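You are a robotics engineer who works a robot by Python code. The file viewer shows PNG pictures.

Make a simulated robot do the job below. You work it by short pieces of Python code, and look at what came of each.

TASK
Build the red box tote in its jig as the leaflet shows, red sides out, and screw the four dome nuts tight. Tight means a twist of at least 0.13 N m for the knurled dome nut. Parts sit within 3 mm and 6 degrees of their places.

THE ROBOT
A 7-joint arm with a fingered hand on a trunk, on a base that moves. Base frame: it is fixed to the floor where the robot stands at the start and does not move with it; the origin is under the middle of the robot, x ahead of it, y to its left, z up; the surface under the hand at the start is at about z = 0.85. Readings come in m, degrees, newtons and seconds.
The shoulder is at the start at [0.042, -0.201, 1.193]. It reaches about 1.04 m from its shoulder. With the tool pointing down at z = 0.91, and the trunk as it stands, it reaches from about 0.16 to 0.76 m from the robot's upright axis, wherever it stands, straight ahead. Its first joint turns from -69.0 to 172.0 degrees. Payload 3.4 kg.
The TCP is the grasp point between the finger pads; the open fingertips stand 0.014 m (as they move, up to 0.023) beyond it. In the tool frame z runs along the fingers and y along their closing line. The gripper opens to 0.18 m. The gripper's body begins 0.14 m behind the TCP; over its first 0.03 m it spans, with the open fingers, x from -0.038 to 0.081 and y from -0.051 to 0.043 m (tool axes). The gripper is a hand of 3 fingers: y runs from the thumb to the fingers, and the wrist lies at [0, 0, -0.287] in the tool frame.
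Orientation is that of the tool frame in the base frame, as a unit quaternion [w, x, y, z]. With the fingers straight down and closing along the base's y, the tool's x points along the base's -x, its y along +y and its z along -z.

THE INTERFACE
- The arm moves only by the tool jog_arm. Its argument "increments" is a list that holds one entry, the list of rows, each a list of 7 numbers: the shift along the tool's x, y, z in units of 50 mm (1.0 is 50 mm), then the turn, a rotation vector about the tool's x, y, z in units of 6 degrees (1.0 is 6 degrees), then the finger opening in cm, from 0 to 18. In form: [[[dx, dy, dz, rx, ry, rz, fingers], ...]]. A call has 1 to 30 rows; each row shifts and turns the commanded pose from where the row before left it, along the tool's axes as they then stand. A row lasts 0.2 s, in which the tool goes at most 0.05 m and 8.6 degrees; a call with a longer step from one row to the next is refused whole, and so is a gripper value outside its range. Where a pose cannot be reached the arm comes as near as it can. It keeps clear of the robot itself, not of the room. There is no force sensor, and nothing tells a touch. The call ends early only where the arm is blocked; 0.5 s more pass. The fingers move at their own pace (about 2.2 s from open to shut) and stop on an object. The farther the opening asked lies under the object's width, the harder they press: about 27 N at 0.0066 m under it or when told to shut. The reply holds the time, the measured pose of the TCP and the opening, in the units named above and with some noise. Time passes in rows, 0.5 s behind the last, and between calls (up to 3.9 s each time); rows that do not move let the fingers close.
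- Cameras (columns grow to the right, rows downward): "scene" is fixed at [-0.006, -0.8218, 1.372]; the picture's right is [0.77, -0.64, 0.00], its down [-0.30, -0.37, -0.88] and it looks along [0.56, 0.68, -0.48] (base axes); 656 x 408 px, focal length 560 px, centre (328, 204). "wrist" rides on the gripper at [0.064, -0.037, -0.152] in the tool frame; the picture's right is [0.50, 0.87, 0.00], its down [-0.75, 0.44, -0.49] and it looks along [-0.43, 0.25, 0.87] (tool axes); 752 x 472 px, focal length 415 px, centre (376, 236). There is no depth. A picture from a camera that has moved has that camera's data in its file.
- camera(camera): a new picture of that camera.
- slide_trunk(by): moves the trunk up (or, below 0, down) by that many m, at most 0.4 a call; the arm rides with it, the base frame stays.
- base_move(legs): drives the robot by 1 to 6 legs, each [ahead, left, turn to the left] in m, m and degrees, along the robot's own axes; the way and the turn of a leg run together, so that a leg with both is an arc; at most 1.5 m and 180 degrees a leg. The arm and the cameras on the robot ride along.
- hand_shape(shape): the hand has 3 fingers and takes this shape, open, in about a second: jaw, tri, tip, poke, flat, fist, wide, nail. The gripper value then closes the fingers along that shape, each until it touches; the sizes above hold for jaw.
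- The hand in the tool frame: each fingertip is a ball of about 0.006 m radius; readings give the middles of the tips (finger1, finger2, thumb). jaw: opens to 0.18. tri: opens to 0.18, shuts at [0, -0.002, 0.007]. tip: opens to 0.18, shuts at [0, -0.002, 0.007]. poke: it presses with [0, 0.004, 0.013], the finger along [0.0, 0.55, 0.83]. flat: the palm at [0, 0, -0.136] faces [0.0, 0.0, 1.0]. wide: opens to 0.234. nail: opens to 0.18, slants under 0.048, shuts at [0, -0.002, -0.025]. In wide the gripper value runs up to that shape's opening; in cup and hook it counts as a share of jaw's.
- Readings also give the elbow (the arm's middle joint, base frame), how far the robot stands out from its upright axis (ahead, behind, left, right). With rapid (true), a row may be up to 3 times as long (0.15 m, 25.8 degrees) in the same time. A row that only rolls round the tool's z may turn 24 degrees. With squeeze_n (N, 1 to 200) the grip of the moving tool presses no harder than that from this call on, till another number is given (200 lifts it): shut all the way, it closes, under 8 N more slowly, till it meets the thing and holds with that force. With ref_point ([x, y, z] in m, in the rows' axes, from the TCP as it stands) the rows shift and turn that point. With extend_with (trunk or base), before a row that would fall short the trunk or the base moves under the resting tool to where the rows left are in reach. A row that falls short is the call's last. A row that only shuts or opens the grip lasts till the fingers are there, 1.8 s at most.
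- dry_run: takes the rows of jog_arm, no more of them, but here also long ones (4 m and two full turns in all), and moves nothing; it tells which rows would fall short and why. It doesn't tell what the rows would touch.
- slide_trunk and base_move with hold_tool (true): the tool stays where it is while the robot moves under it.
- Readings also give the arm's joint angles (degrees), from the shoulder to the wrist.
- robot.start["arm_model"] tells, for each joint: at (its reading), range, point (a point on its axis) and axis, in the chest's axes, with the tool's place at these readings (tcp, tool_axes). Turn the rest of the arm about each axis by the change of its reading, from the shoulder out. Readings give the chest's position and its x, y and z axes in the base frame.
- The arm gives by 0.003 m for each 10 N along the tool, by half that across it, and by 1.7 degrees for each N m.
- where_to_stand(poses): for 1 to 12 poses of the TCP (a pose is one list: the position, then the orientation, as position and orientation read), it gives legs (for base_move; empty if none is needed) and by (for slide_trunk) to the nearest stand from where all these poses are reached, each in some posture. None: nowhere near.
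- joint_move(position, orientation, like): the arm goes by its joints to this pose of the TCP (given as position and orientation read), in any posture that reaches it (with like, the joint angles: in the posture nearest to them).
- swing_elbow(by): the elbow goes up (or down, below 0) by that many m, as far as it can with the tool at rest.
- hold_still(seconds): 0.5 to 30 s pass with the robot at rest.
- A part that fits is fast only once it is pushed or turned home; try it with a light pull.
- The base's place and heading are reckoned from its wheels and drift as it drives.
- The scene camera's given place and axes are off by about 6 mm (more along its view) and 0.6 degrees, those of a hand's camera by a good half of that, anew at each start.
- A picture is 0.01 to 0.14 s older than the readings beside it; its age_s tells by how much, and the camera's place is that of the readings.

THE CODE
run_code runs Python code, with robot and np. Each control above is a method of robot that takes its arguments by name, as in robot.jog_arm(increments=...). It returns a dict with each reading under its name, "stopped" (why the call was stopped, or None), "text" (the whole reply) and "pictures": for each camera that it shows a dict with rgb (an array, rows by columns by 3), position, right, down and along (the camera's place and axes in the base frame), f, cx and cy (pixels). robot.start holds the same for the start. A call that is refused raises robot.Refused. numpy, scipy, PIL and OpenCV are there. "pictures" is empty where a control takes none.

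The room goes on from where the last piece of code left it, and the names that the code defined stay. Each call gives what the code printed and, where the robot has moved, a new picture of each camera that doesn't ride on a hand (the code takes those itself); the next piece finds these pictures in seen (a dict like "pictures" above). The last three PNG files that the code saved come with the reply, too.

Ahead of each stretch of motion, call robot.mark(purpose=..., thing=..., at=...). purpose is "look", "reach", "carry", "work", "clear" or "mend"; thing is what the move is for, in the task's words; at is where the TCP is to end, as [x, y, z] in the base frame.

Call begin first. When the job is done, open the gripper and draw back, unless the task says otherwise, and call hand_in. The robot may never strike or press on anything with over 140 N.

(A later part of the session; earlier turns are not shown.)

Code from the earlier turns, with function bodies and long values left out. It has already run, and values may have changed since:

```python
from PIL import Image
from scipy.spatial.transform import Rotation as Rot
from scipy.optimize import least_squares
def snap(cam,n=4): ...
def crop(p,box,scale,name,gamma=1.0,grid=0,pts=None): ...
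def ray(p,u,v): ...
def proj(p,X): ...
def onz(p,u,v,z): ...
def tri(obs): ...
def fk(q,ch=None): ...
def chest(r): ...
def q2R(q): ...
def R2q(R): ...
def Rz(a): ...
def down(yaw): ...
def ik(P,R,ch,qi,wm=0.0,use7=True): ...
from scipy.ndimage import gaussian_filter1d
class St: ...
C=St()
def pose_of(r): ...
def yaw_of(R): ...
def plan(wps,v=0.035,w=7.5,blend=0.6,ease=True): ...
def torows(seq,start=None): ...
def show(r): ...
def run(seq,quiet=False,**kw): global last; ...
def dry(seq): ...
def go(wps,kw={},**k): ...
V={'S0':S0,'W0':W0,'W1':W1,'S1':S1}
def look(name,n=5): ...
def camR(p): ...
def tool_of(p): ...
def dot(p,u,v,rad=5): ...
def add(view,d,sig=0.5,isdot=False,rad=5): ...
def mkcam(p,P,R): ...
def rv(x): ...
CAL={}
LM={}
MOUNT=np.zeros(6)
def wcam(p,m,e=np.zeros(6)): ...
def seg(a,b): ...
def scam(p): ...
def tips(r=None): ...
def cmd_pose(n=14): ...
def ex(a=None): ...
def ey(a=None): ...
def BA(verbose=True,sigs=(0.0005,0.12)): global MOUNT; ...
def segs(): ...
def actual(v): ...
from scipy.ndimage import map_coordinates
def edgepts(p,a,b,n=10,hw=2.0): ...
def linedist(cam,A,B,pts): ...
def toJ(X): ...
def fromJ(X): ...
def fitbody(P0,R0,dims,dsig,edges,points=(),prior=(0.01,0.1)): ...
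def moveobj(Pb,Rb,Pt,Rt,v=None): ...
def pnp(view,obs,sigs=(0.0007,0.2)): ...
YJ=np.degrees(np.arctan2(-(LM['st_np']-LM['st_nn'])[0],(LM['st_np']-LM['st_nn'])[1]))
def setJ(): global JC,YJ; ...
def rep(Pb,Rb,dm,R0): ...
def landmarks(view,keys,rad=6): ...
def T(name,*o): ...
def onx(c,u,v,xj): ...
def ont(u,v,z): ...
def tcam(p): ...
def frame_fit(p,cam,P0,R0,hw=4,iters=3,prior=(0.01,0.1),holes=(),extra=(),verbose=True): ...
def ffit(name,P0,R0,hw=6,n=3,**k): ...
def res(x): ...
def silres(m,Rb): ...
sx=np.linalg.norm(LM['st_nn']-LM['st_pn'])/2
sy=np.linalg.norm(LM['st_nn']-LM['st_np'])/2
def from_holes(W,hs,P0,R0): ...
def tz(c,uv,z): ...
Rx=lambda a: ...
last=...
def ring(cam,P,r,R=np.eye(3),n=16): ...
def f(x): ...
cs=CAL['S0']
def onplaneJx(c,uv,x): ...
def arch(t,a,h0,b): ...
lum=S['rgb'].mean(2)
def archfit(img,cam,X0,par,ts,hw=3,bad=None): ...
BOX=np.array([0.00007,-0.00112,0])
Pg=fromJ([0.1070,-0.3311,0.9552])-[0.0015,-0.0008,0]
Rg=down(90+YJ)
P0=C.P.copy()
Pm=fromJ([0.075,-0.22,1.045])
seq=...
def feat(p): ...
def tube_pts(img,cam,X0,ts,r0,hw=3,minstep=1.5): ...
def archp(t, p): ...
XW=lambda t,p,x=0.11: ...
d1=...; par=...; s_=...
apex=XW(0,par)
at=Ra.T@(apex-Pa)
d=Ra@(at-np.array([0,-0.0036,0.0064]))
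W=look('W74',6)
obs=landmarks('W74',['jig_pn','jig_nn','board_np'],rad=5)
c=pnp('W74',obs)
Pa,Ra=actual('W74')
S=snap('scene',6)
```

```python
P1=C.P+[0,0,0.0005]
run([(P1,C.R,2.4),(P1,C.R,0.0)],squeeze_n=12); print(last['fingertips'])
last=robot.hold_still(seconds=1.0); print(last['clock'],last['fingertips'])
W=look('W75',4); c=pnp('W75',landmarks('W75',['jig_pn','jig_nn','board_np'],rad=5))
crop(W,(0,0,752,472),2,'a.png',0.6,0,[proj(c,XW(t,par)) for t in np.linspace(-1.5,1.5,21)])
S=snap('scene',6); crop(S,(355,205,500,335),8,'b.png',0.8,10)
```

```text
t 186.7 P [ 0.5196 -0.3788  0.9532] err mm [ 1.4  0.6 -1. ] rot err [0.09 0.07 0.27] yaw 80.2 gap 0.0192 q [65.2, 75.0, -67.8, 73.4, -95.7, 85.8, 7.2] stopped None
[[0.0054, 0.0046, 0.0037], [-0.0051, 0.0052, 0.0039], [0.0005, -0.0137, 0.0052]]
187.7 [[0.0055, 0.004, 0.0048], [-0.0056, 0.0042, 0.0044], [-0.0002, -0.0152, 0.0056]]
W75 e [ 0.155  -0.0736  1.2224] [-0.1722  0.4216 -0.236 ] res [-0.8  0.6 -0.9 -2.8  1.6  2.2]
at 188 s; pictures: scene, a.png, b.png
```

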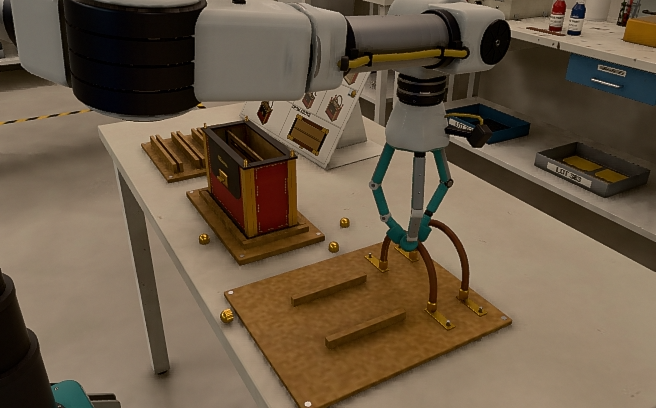

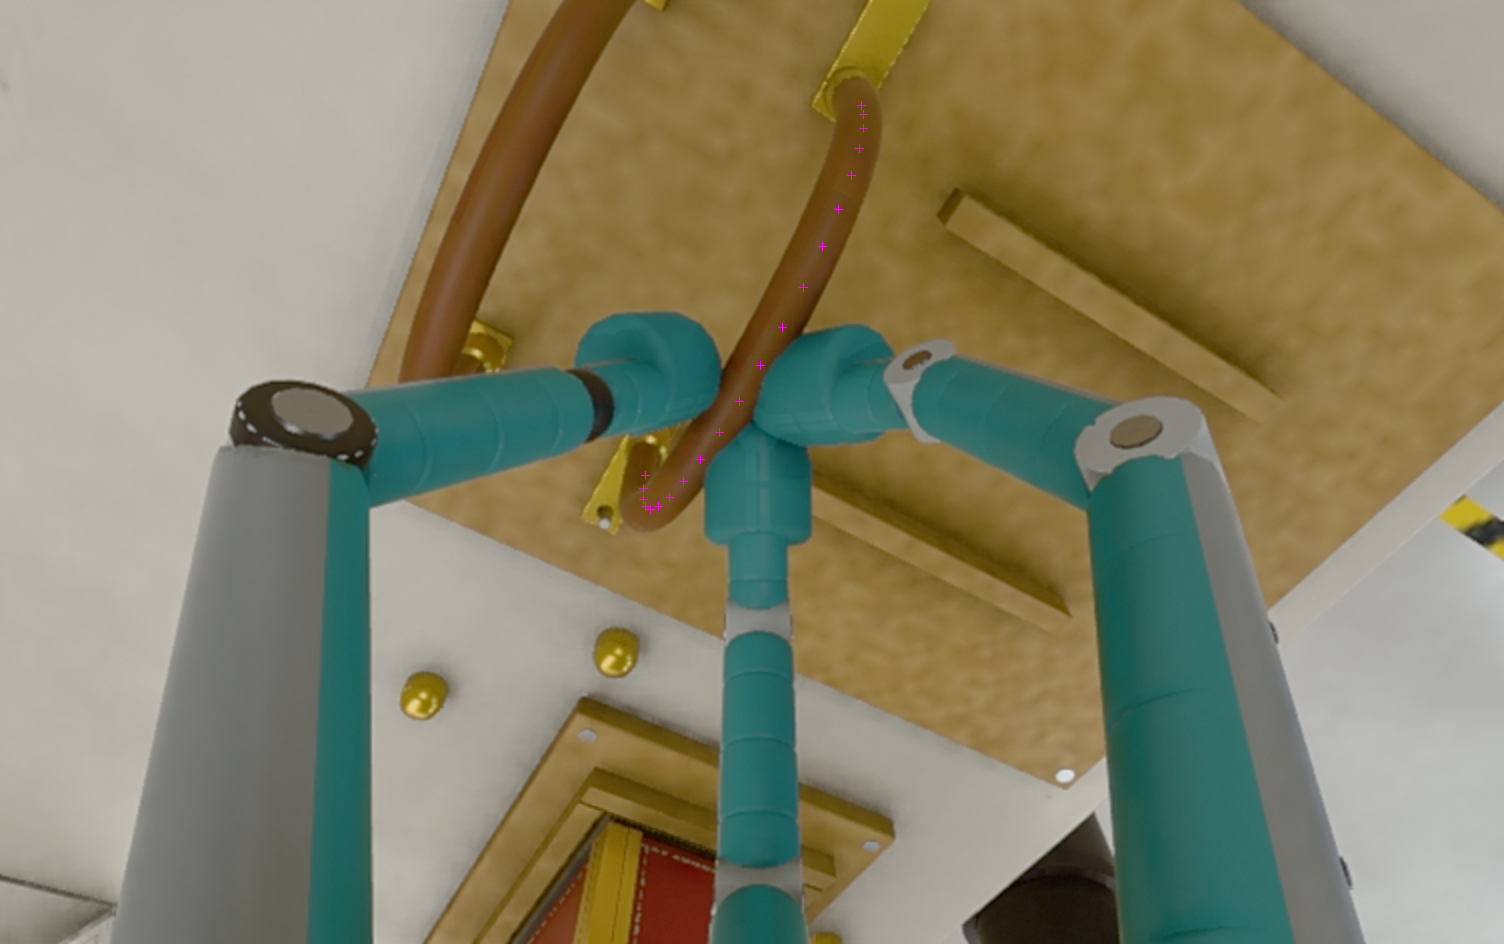

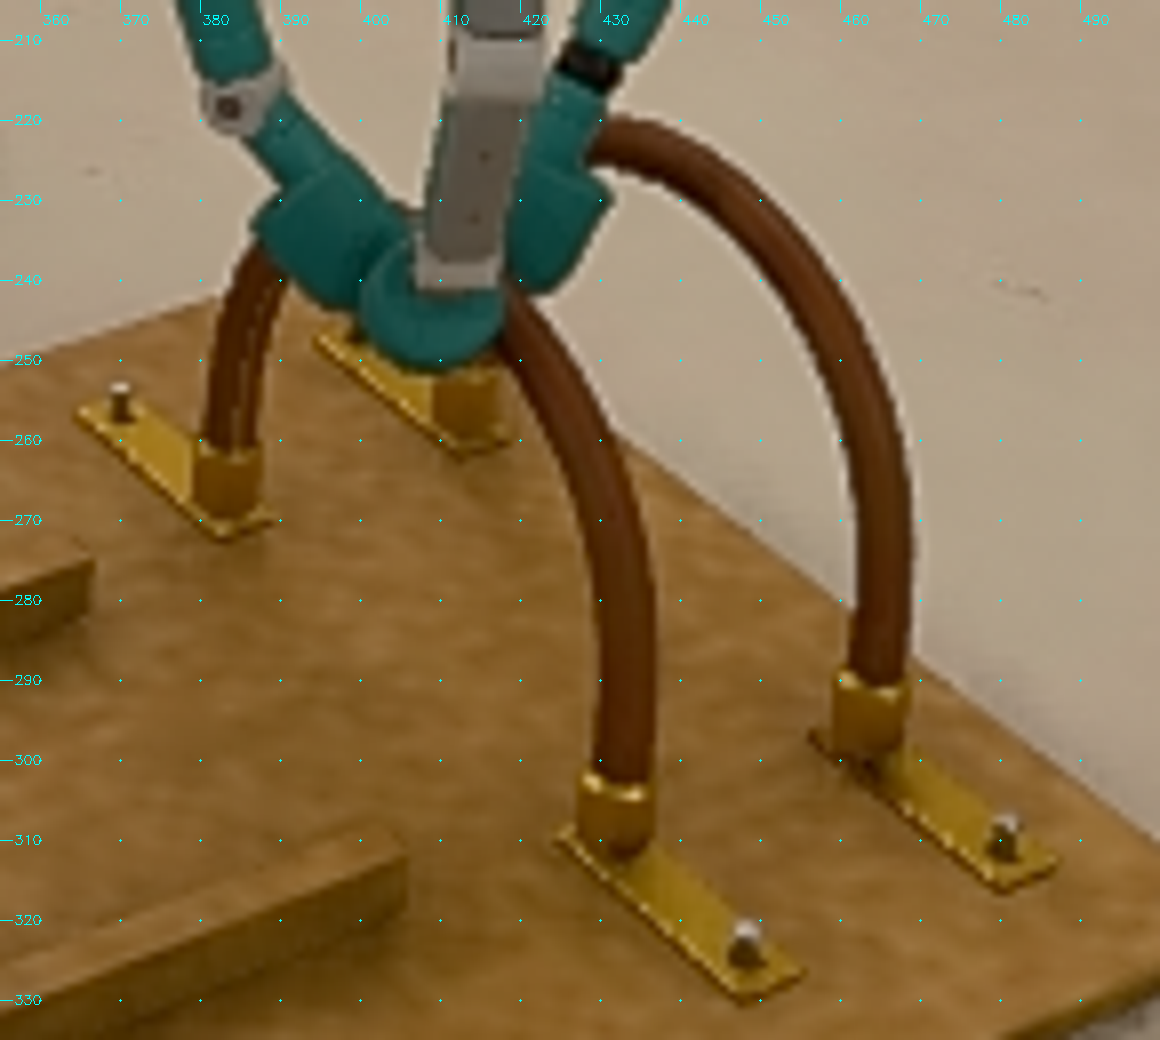

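```python
robot.mark(purpose='carry',thing='handle',at=fromJ([sx-0.005,-0.001,1.096]).tolist())
go([(C.P+[0,0,0.014],None,None,0.004)],blend=0.4); print(last['fingertips'])
W=look('W76',4); crop(W,(0,0,752,472),2,'a.png',0.6)
t=[np.hstack([crop(V[k],(285,205,345,275),8,'t.png',0.7,5),crop(V[k],(400,0,470,70),8,'t.png',0.7,5)]) for k in('W75','W76')]; Image.fromarray(np.vstack(t)).save('b.png')
S=snap('scene',6); V['S76']=S; crop(S,(355,195,500,335),8,'c.png',0.8,10)
```

```text
t 189.1 P [ 0.5197 -0.3788  0.968 ] err mm [ 1.5  0.6 -0.2] rot err [0.   0.   0.27] yaw 80.2 gap 0.0177 q [66.2, 75.3, -67.2, 73.7, -95.8, 87.4, 7.1] stopped None
[[0.0051, 0.0031, 0.0047], [-0.0056, 0.0029, 0.0044], [-0.0001, -0.0163, 0.0058]]
at 189 s; pictures: scene, t.png, b.png, c.png
```

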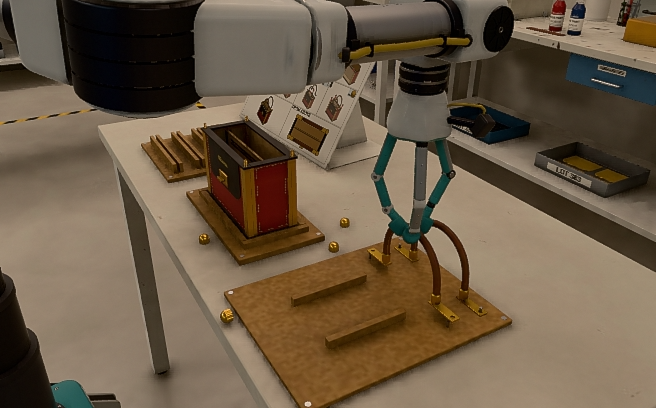

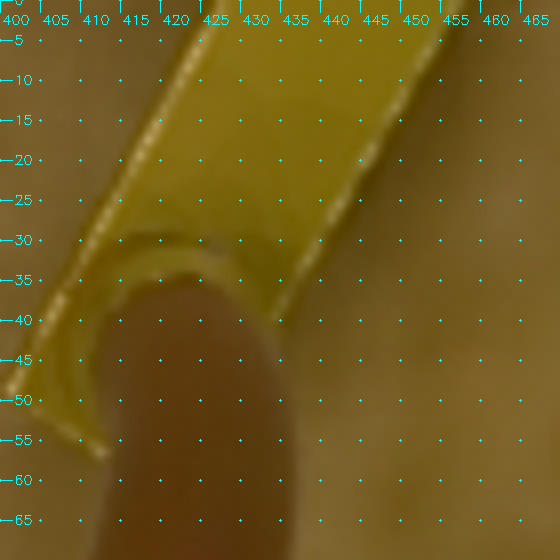

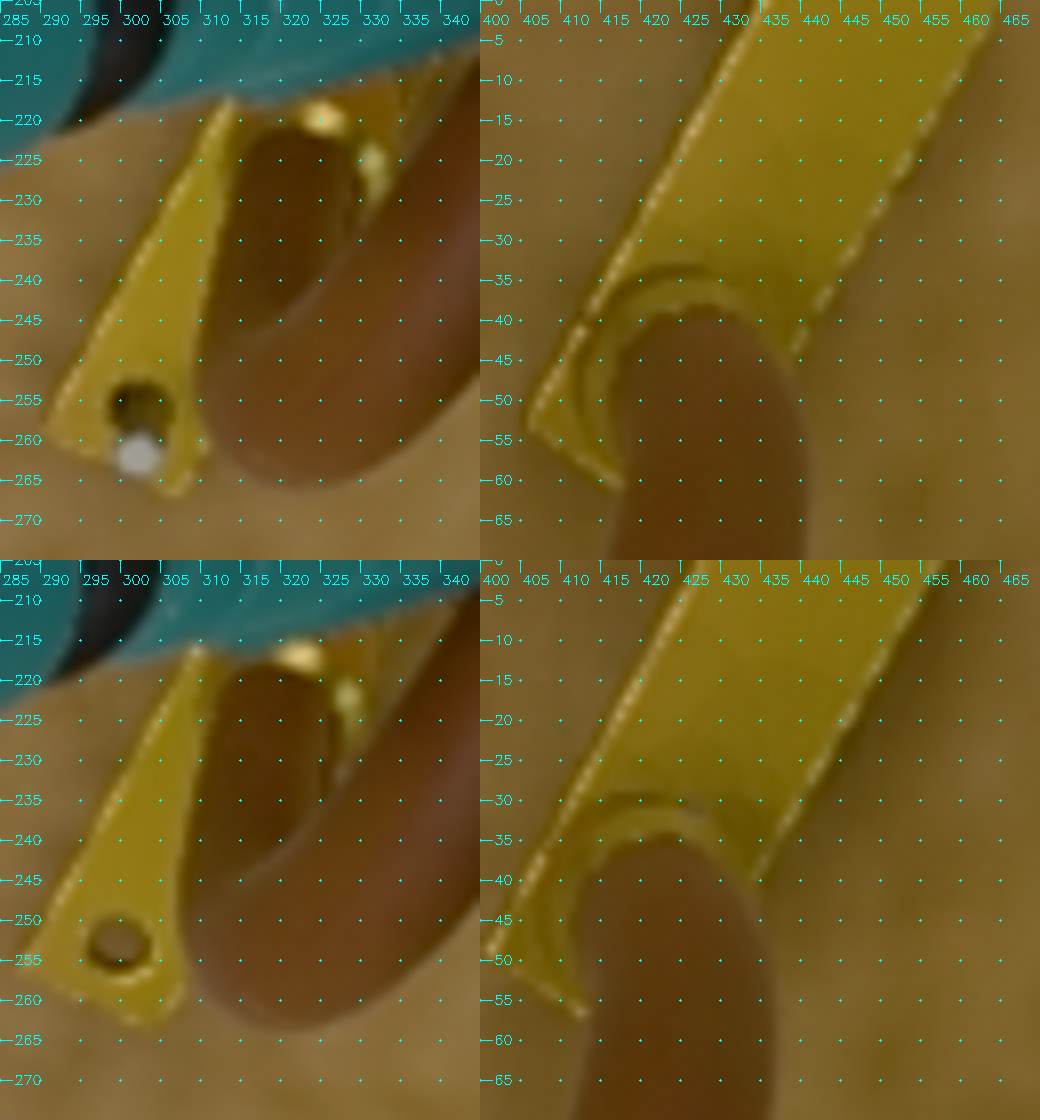

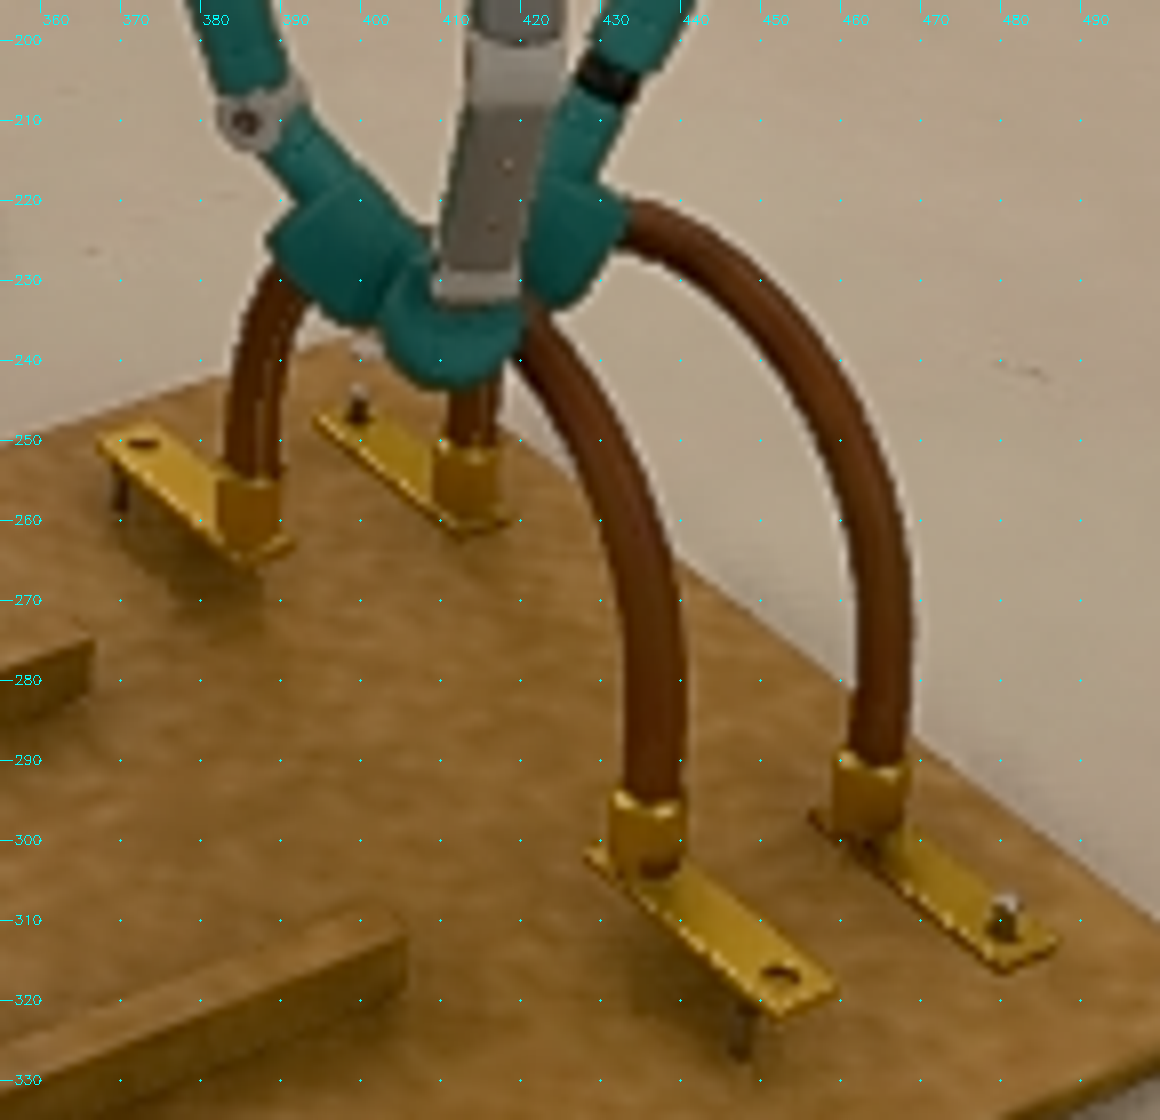

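```python
c75=CAL['W75']; ZH=0.860
for uv in [(302.5,256.3),(291.3,258.5),(307,266),(313.5,217.5),(406.3,52.8),(434.5,0.5),(463.5,3),(439.5,43.5),(417,60.3)]: print(uv,(toJ(tz(c75,uv,ZH))-[0.11,-0.3311,0])*1000)
HW_=0.0062; HI=0.0508; HO=0.103
def handle_fit(W,P0,R0,pts,lines,ex=(),prior=(0.003,0.05),tube=True):
    tc=tcam(W); P,R=P0,R0
    for it in range(2):
        XT=lambda t,P=P,R=R: P+R@(archp(t,par)-[0,0,ZH])
        d=tube_pts(feat(W),tc,XT,np.r_[np.linspace(-1.1,-0.25,12),np.linspace(0.45,0.65,3)],0.0053,hw=4 if it==0 else 2) if tube else []
        def f(x):
            Pn,Rn=P0+x[:3],rv(x[3:])@R0; o=[x[:3]/prior[0],x[3:]/prior[1]]
            for A,uv,sg in pts: o.append((proj(tc,Pn+Rn@np.array(A))-uv)/sg)
            for A,B,q,sg in lines: o.append(linedist(tc,Pn+Rn@np.array(A),Pn+Rn@np.array(B),np.array(q,float))/sg)
            for cm,A,uv,sg in ex: o.append((proj(cm,Pn+Rn@np.array(A))-uv)/sg)
            o.append([(proj(tc,Pn+Rn@(archp(t,par)-[0,0,ZH]))-u)@n/1.0 for t,u,n,r in d])
            o.append([((Pn+Rn@[0,0,0.0887])[2]-APZ)/0.0007])
            return np.concatenate(o)
        s_=least_squares(f,np.zeros(6),x_scale=0.001,loss='soft_l1'); P,R=P0+s_.x[:3],rv(s_.x[3:])@R0
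    print('res',np.round(s_.fun[6:],1)); print('handle in tool',P*1000,np.degrees(Rot.from_matrix(R@RH0.T).as_rotvec()),'apex',(P+R@[0,0,0.0887])*1000); return P,R
def intool(cam,Pa,Ra):
    o=dict(cam); o['position']=Ra.T@(cam['position']-Pa)
    for k in('right','down','along'): o[k]=Ra.T@cam[k]
    return o
RH0=np.array([[0,-1,0],[-1,0,0],[0,0,-1.]]); APZ=0.0052
c=pnp('W76',landmarks('W76',['jig_pn','jig_nn','board_np'],rad=5)); Pa,Ra=actual('W76'); sc=intool(cs,Pa,Ra)
Ph,Rh=handle_fit(V['W76'],np.array([0.002,-0.007,0.094]),RH0,[([0,sy,0],(300.0,253.2),0.3),([HW_,-HI,0],(401.3,48.9),0.7)],
   [([HW_,-HI,0],[HW_,-0.09,0],[(403,45.5),(426.3,0.5)],0.4),([-HW_,-HI,0],[-HW_,-0.09,0],[(434.5,39.5),(457,1)],0.4)],
   [(sc,[0,sy,0],(372.8,250.5),0.5),(sc,[0,-sy,0],(452.5,316.8),0.5)])
```

```text
(302.5, 256.3) [  0.8142  95.9558 860.    ]
(291.3, 258.5) [  6.949  101.5582 860.    ]
(307, 266) [ -5.4532 101.853  860.    ]
(313.5, 217.5) [  7.3466  64.2745 860.    ]
(406.3, 52.8) [  6.8516 -53.1405 860.    ]
(434.5, 0.5) [  7.3051 -81.8089 860.    ]
(463.5, 3) [ -6.531  -88.4108 860.    ]
(439.5, 43.5) [ -6.452  -66.1235 860.    ]
(417, 60.3) [ -0.3483 -52.8339 860.    ]
W76 e [-0.4595 -0.2745  0.3995] [-0.3671  0.3864 -0.1042] res [-0.2  0.5 -1.  -2.6  1.3  2. ]
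res [ 0.6 -0.1 -0.5  2.6 -1.8 -4.8  2.5  3.2  1.  -2.   0.9 -2.2 -0.4 -0.1 -0.3 -0.1 -0.2 -0.1 -0.1 -0.1 -0.   0.   0.  -0.7  0.7  1.1  1.3  0.4]
handle in tool [ 1.5315 -8.6916 94.1968] [ 1.0946  0.1022 -0.1349] apex [ 1.3753 -6.997   5.5132]
at 189 s; pictures: none, as the robot has not moved
```

```python
HW_=0.0068; HI=0.053
Ph,Rh=handle_fit(V['W76'],Ph,Rh,[([0,sy,0],(300.0,253.2),0.3),([HW_,-HI,0],(401.3,48.9),0.7)],
   [([HW_,-HI,0],[HW_,-0.09,0],[(403,45.5),(426.3,0.5)],0.4),([-HW_,-HI,0],[-HW_,-0.09,0],[(434.5,39.5),(457,1)],0.4)],
   [(sc,[0,sy,0],(372.8,250.5),0.5),(sc,[0,-sy,0],(452.5,316.8),0.5)])
mid=(LM['st_pp']+LM['st_pn'])/2
Rg=Rz(YJ)@Rh.T; Pg=np.r_[mid[:2],1.0108+0.002+0.007]-Rg@Ph
J0=toJ(C.P); Jg=toJ(Pg); print(J0,Jg)
seq=plan([(C.P+[0,0,0.03],None,None,0.015),(fromJ([0.092,-0.235,Jg[2]+0.005]),None,None,0.026),(fromJ([Jg[0]+0.003,-0.03,Jg[2]+0.016]),Rg,None,0.028),(Pg+[0,0,0.012],None,None,0.015),(Pg,None,None,0.007)],blend=0.9)
for P_,R_,g_ in seq: print(np.round(toJ(P_+R_@(Ph+Rh@[0,0.102,-0.002]))*1000),end=' ')
dry(seq); run(seq); print(last['fingertips'])
W=look('W77',6); c=wcam(W,MOUNT)
crop(W,(0,0,752,472),2,'a.png',0.6,0,[proj(c,LM[k]) for k in LM if k[:2] in('st','ji','ra') and (LM[k]-c['position'])@c['along']>0.05])
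S=snap('scene',6); V['S77']=S; crop(S,(190,60,320,185),8,'c.png',0.7,10)
```

```text
res [ 0.3  0.2 -0.2 -0.9  0.8 -2.1 -0.2  0.3  0.  -0.9 -0.4 -2.4  0.3  0.3  0.2  0.1  0.  -0.1 -0.  -0.1 -0.2 -0.2 -0.3 -0.7  0.1  0.6  0.7  2. ]
handle in tool [ 0.4263 -8.5647 95.2414] [ 1.2688  0.4017 -0.1549] apex [-0.1929 -6.5997  6.5654]
[ 0.1051 -0.3309  0.9682] [ 0.0347 -0.0013  1.1152]
[ 113. -229.  877.] [ 113. -228.  889.] [ 113. -222.  905.] [ 111. -210.  924.] [ 109. -195.  944.] [ 107. -179.  964.] [ 104. -163.  984.] [ 102. -146. 1003.] [  98. -126. 1017.] [  92. -102. 1023.] [  85.  -76. 1025.] [  77.  -49. 1027.] [  70.  -22. 1028.] [  63.    5. 1030.] [  55.   32. 1031.] [  49.   57. 1032.] [  44.   77. 1032.] [  42.   91. 1030.] [  41.   99. 1026.] [  41.  101. 1021.] [  41.  101. 1018.] 21 rows: every row is in reach
fingertips at the last pose, as now bent (base frame): [[0.503, -0.047, 1.112], [0.504, -0.037, 1.112], [0.522, -0.045, 1.109]]
t 193.6 P [ 0.5067 -0.041   1.1162] err mm [0.2 1.6 1. ] rot err [ 0.38 -0.05  0.26] yaw 80.0 gap 0.0185 q [86.7, 52.9, -72.7, 100.0, -88.6, 104.8, 56.9] stopped None
[[0.0051, 0.0031, 0.0047], [-0.0056, 0.0029, 0.0044], [0.0002, -0.0149, 0.0058]]
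at 194 s; pictures: scene, a.png, c.png
```

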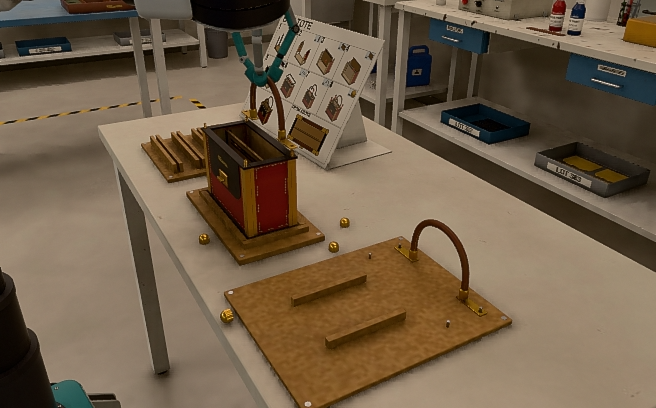

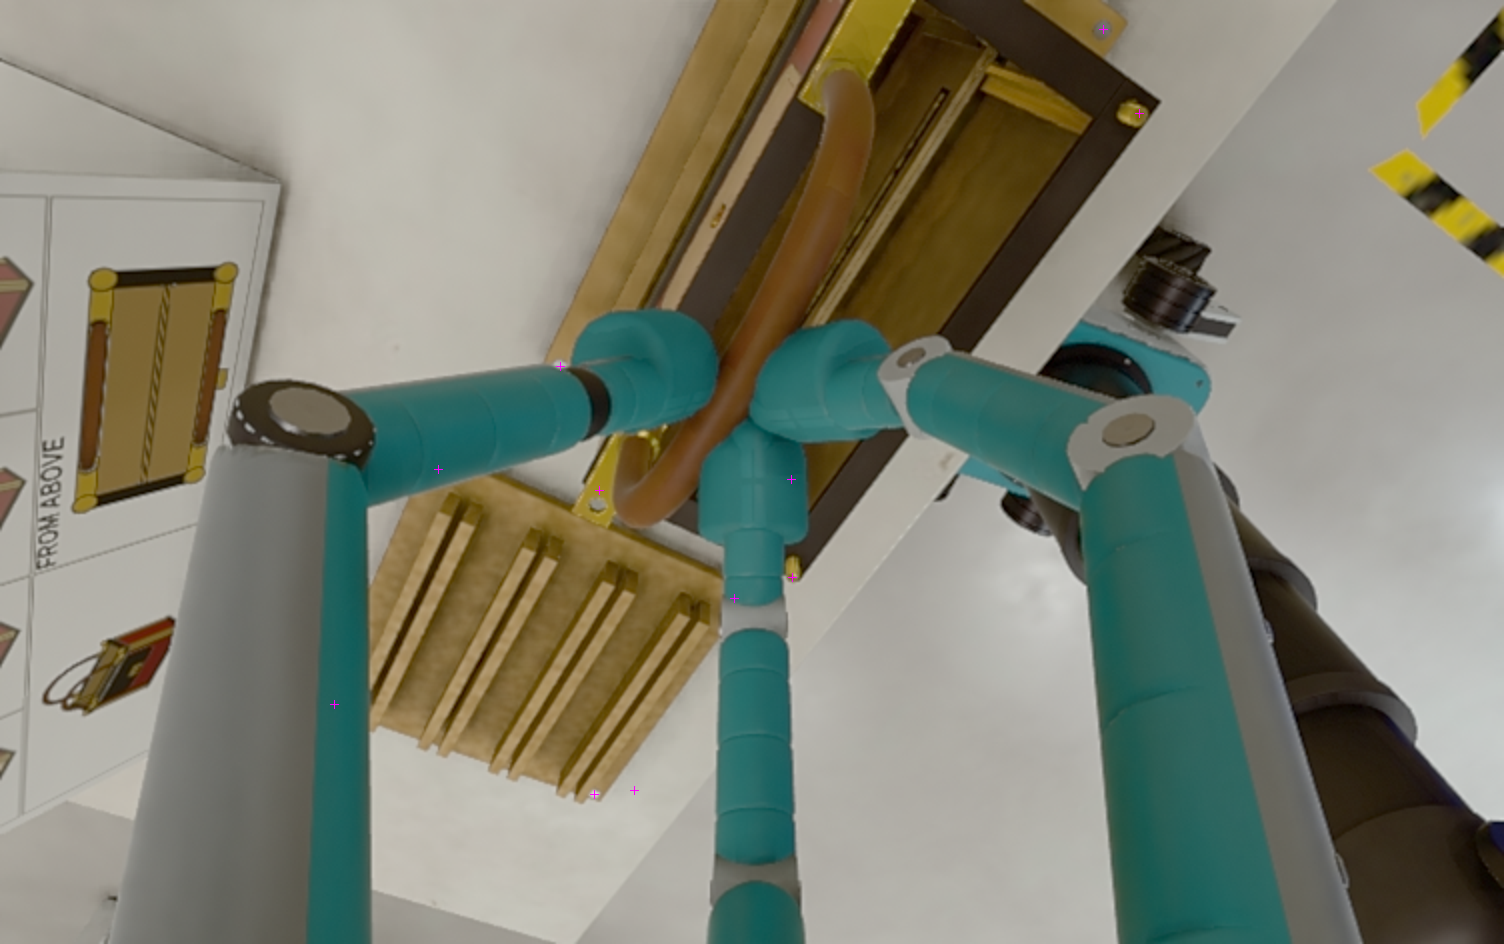

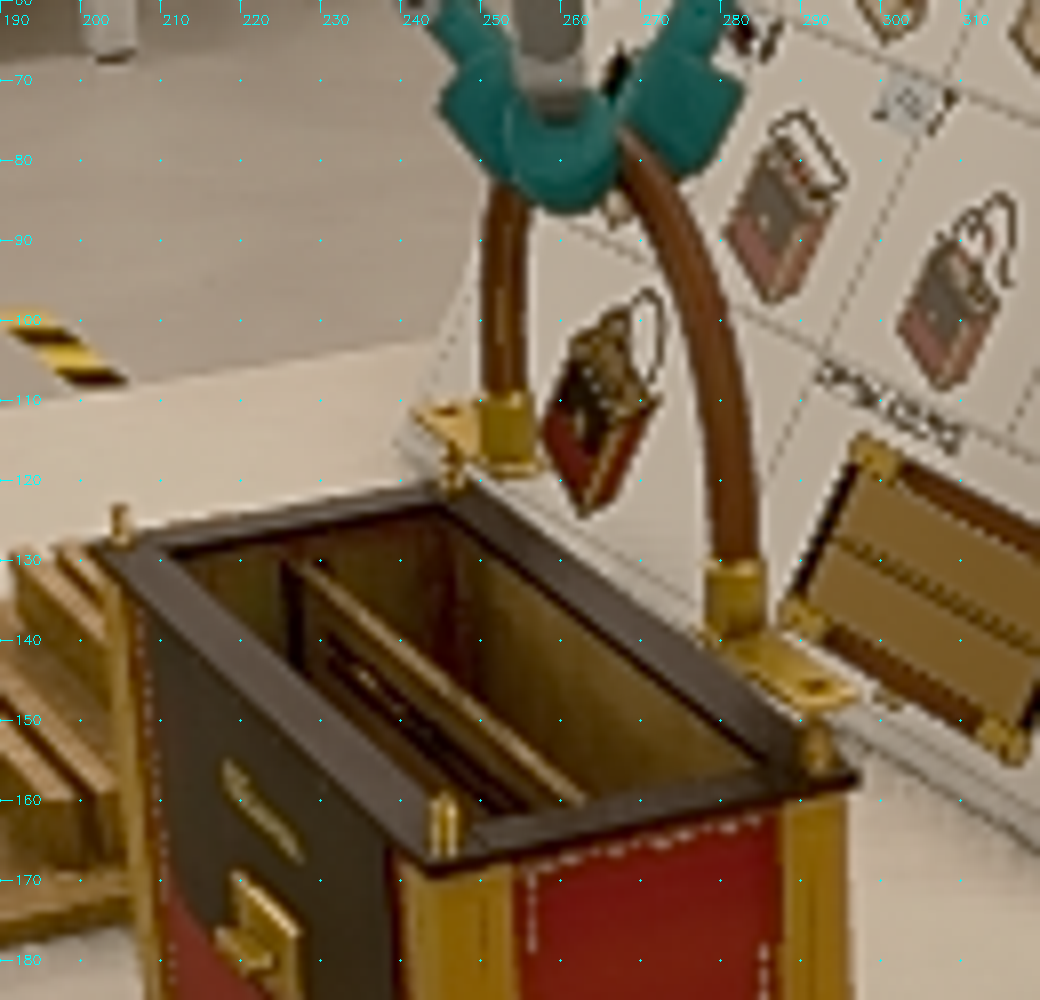

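```python
W=V['W77']
t=np.hstack([crop(W,(280,210,330,270),10,'t.png',0.7,5),crop(W,(395,0,465,60),10,'t.png',0.7,5)])
t2=np.hstack([crop(W,(380,265,410,295),16,'t.png',0.7,5),crop(W,(550,40,595,70),16,'t.png',0.7,5)])
Image.fromarray(np.vstack([t,t2])).save('a.png')
S=V['S77']; Image.fromarray(np.hstack([crop(S,(236,104,262,128),24,'t.png',0.7,2,[proj(cs,LM['st_pp'])]),crop(S,(278,136,304,160),24,'t.png',0.7,2,[proj(cs,LM['st_pn'])])])).save('b.png')
print({k:proj(c,LM[k]) for k in LM if k[:2] in('st','ji')})
```

```text
{'jig_nn': array([551.537 ,  14.5397]), 'jig_np': array([395.4653, 239.4302]), 'jig_pn': array([413.2918, -88.4955]), 'jig_pp': array([279.9194, 182.8446]), 'st_nn': array([569.395 ,  56.5009]), 'st_np': array([396.1389, 288.5232]), 'st_pn': array([452.7293, -27.5253]), 'st_pp': array([299.4911, 244.7505])}
at 194 s; pictures: a.png, t.png, b.png
```

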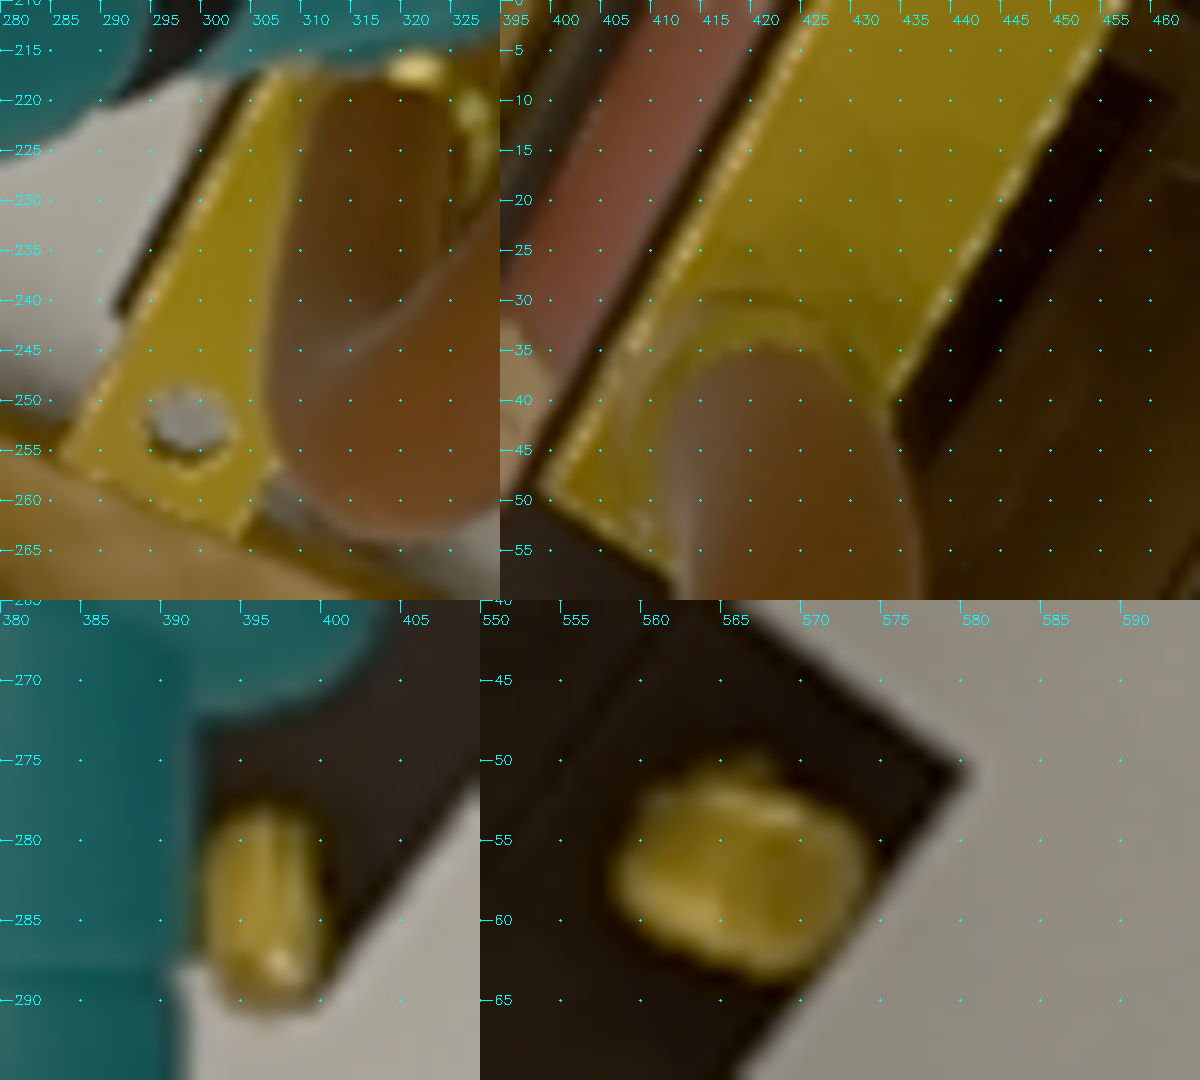

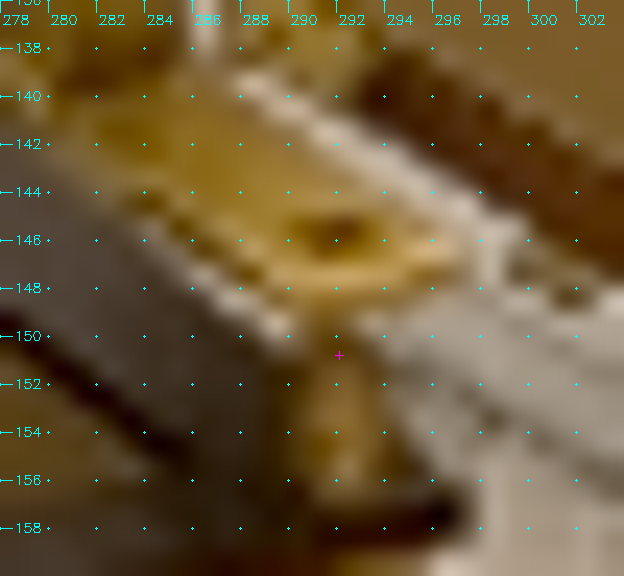

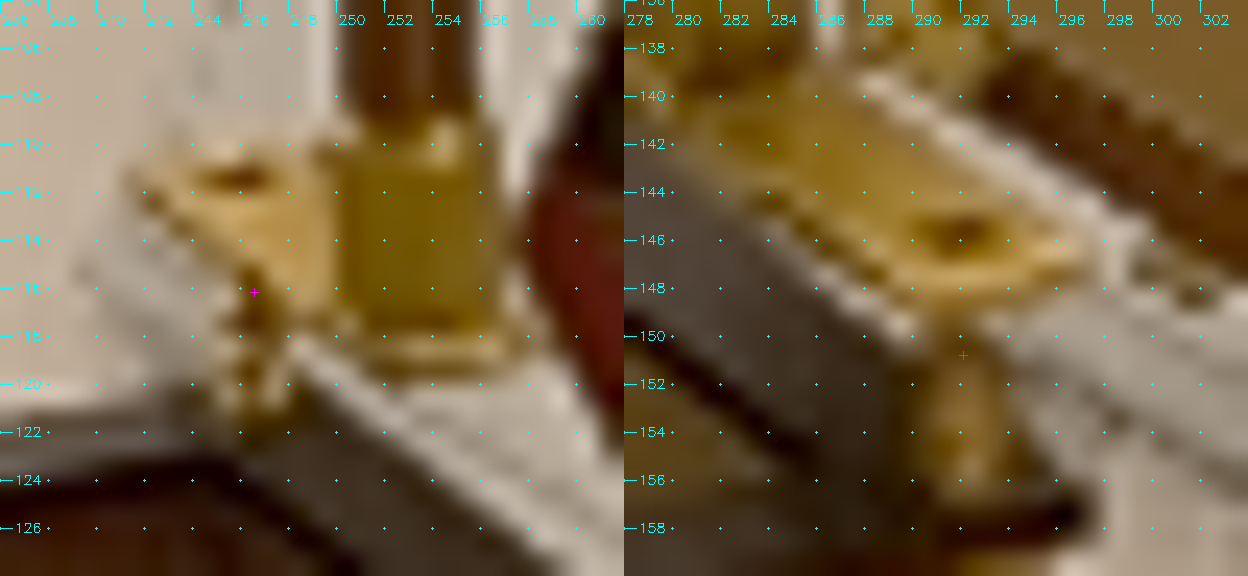

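```python
c=pnp('W77',[('st_nn',(569.3,57.6),0.3),('st_np',(396.6,288.4),0.4)]+landmarks('W77',['jig_nn']),sigs=(0.001,0.25))
Pa,Ra=actual('W77'); sc=intool(cs,Pa,Ra); APZ=0.006
Ph,Rh=handle_fit(V['W77'],Ph,Rh,[([0,sy,0],(298.7,252.5),0.3),([HW_,-HI,0],(399.9,48.6),0.6)],
   [([HW_,-HI,0],[HW_,-0.09,0],[(402,45),(425,0.5)],0.4),([-HW_,-HI,0],[-HW_,-0.09,0],[(434.2,39),(456.5,0.5)],0.4)],
   [(sc,[0,sy,0],(245.9,111.4),0.3),(sc,[0,-sy,0],(291.9,145.8),0.3)])
def hoff(view,side):
    Pa,Ra=actual(view); Pw=Pa+Ra@Ph; Rw=Ra@Rh
    for j,k in((1,'st_%sp'%side),(-1,'st_%sn'%side)): print(k,(Pw+Rw@[0,j*sy,0]-LM[k])@Rz(YJ)*1000)
    print('rot',np.degrees(Rot.from_matrix(Rz(YJ).T@Rw).as_rotvec())); return Pw,Rw
Pw,Rw=hoff('W77','p')
```

```text
W77 e [ 0.5074 -0.9872  0.3261] [ 0.2421  0.0636 -0.0695] res [ 0.2 -0.6 -0.3  0.2 -0.   0.4]
res [ 0.   0.4  0.4 -0.6  0.3 -3.   0.6  0.4  0.3  0.2 -0.7 -0.3  0.1 -0.   0.1  0.  -0.   0.6 -0.2  0.9 -0.5 -0.8  1.2 -0.8 -0.3  0.7]
handle in tool [ 0.1688 -9.2832 95.1219] [1.9378 0.7084 0.0207] apex [-0.9282 -6.284   6.4794]
st_pp [-0.4751  0.2569  9.3313]
st_pn [-0.3751  0.2743  8.9752]
rot [ 0.1068 -0.4109  0.0254]
at 194 s; pictures: none, as the robot has not moved
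```

```python
go([(C.P+Rz(YJ)@[0.0005,-0.0002,-0.0057],None,None,0.003)],blend=0.35)
W=look('W78',6); S=snap('scene',6); V['S78']=S
def hview(W,S,side='p'):
    t=np.hstack([crop(W,(280,210,330,270),10,'t.png',0.7,5),crop(W,(395,0,465,60),10,'t.png',0.7,5)])
    t2=np.hstack([crop(W,(380,268,410,298),16,'t.png',0.7,5),crop(W,(552,40,597,70),16,'t.png',0.7,5)])
    t3=np.hstack([crop(S,(236,104,261,128),24,'t.png',0.7,2,[proj(cs,LM['st_pp'])]),crop(S,(279,138,304,162),24,'t.png',0.7,2,[proj(cs,LM['st_pn'])])])
    Image.fromarray(np.vstack([t,t2])).save('a.png'); Image.fromarray(t3).save('b.png')
hview(W,S)
```

```text
t 194.6 P [ 0.5065 -0.041   1.1108] err mm [-0.5  1.9  1.3] rot err [0.47 0.02 0.26] yaw 80.0 gap 0.0184 q [86.2, 53.0, -72.8, 100.1, -89.0, 104.2, 56.8] stopped None
at 195 s; pictures: scene, t.png, a.png, b.png
```

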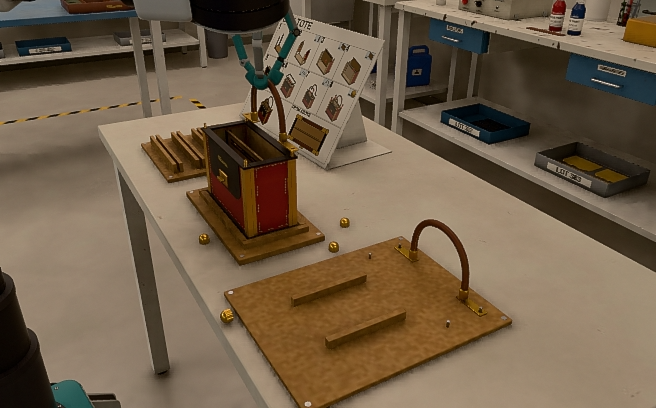

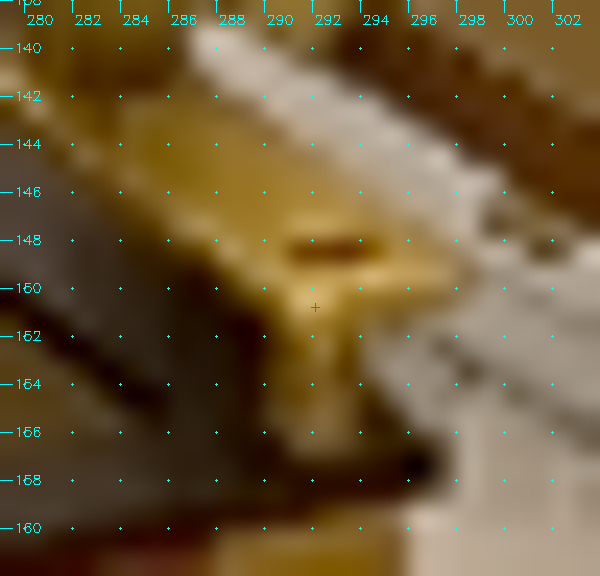

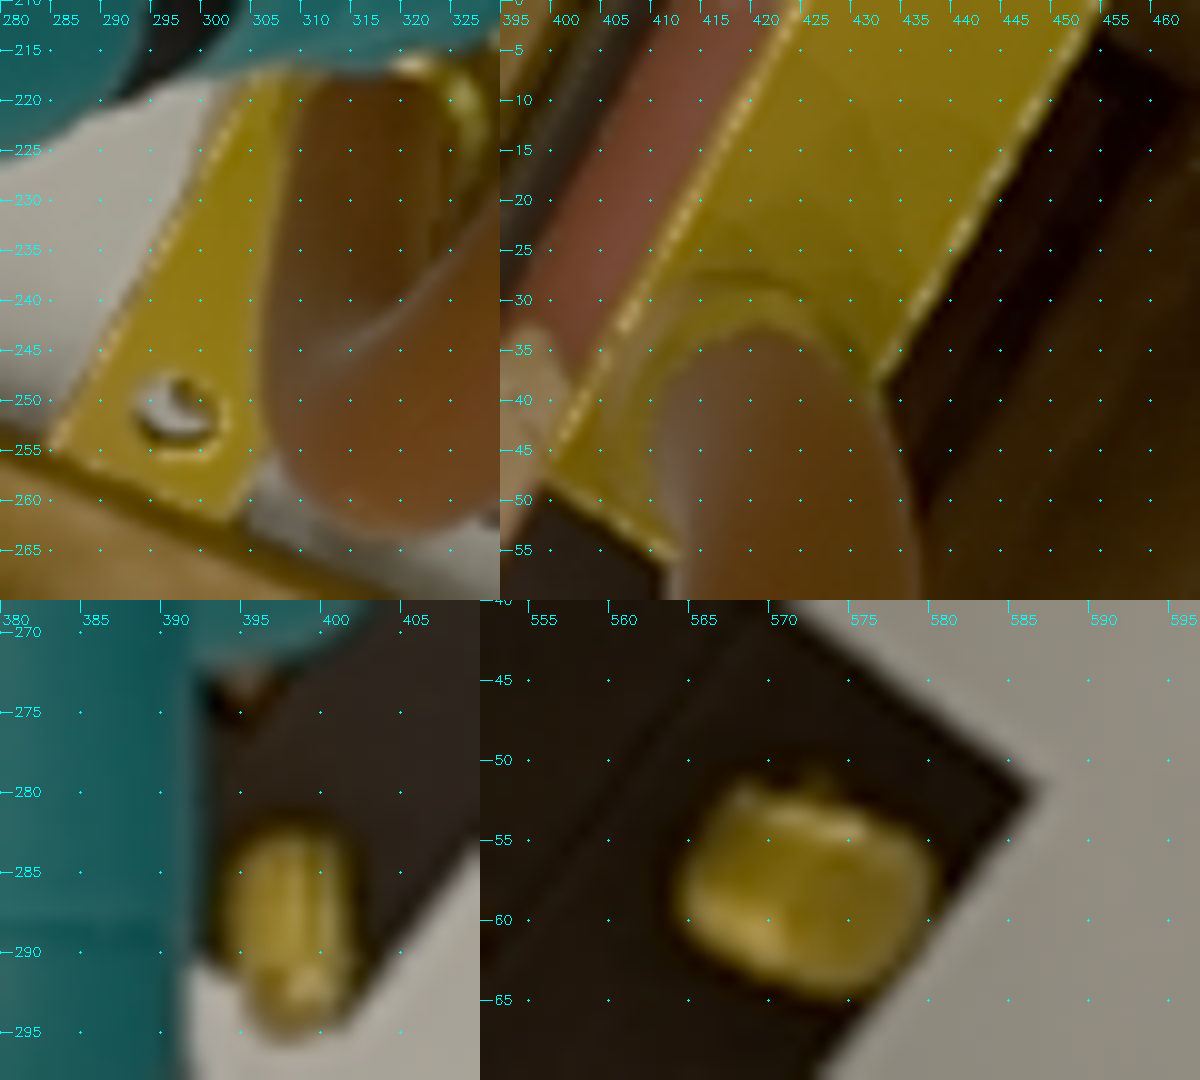

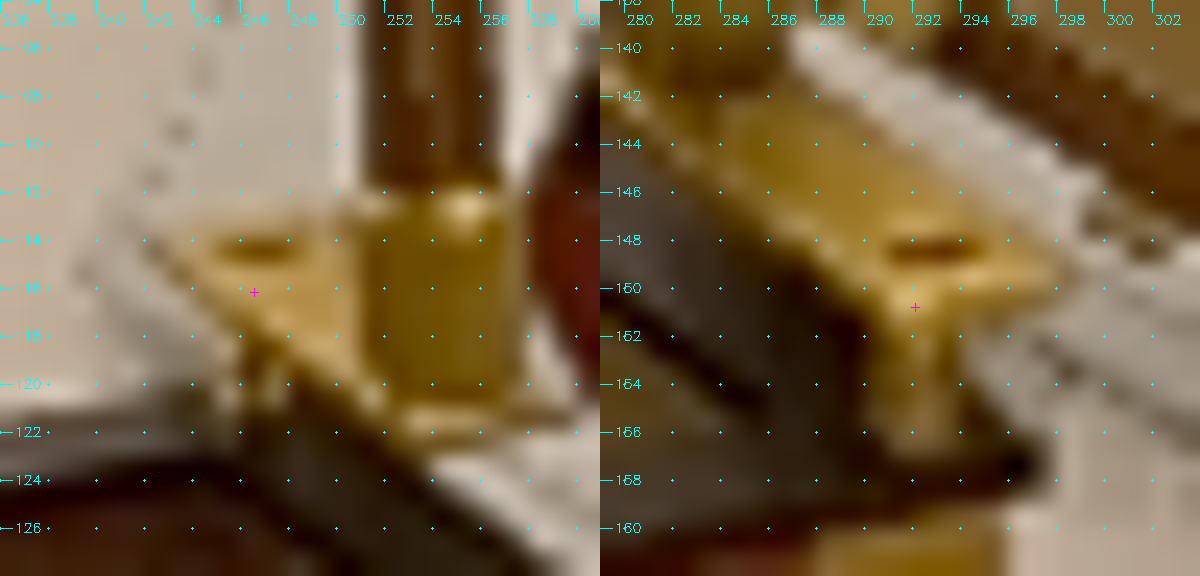

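```python
c=pnp('W78',[('st_nn',(575.3,59.0),0.3),('st_np',(398.2,292.8),0.4),('st_pp',(300.3,248.0),0.8)]+landmarks('W78',['jig_nn']),sigs=(0.001,0.25))
Pa,Ra=actual('W78'); sc=intool(cs,Pa,Ra)
Ph,Rh=handle_fit(V['W78'],Ph,Rh,[([0,sy,0],(297.8,251.4),0.3),([HW_,-HI,0],(399.2,47.0),0.6)],
   [([HW_,-HI,0],[HW_,-0.09,0],[(401,44),(424.2,0.5)],0.4),([-HW_,-HI,0],[-HW_,-0.09,0],[(433,37.5),(454.8,0.5)],0.4)],
   [(sc,[0,sy,0],(246.7,114.4),0.3),(sc,[0,-sy,0],(292.8,148.4),0.3)])
Pw,Rw=hoff('W78','p'); print(last['fingertips'])
```

```text
W78 e [ 0.4132 -1.1518  0.1183] [ 0.4698  0.1668 -0.1047] res [ 0.2 -0.9 -0.4 -0.4  0.   1.   0.1  0.8]
res [ 0.3 -0.1 -0.1 -0.2  0.6 -0.9 -0.3  0.4  0.8 -0.7 -0.7 -0.   0.3  0.   0.2  0.2  0.2 -0.6 -0.5  0.5]
handle in tool [  0.5142 -10.1516  94.9753] [2.471  1.0814 0.0197] apex [-1.1599 -6.3279  6.3736]
st_pp [1.1114 0.438  3.5958]
st_pn [1.1964 0.4552 3.8335]
rot [-0.0696 -1.0166  0.022 ]
[[0.0051, 0.0031, 0.0047], [-0.0056, 0.0029, 0.0044], [0.0002, -0.0149, 0.0058]]
at 195 s; pictures: none, as the robot has not moved
```

```python
P1=C.P+Rz(YJ)@[-0.0012,-0.0005,-0.0005]
run([(P1,C.R,0),(P1-[0,0,0.0005],C.R,0),(P1-[0,0,0.002],C.R,0),(P1-[0,0,0.0035],C.R,0),(P1-[0,0,0.005],C.R,0)])
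W=look('W79',6); S=snap('scene',6); hview(W,S)
```

```text
t 195.8 P [ 0.5056 -0.044   1.1038] err mm [-0.1 -0.8 -0.2] rot err [ 0.38 -0.05  0.26] yaw 80.0 gap 0.0188 q [85.6, 53.3, -73.0, 100.5, -89.3, 103.7, 56.7] stopped None
at 196 s; pictures: scene, t.png, a.png, b.png
```

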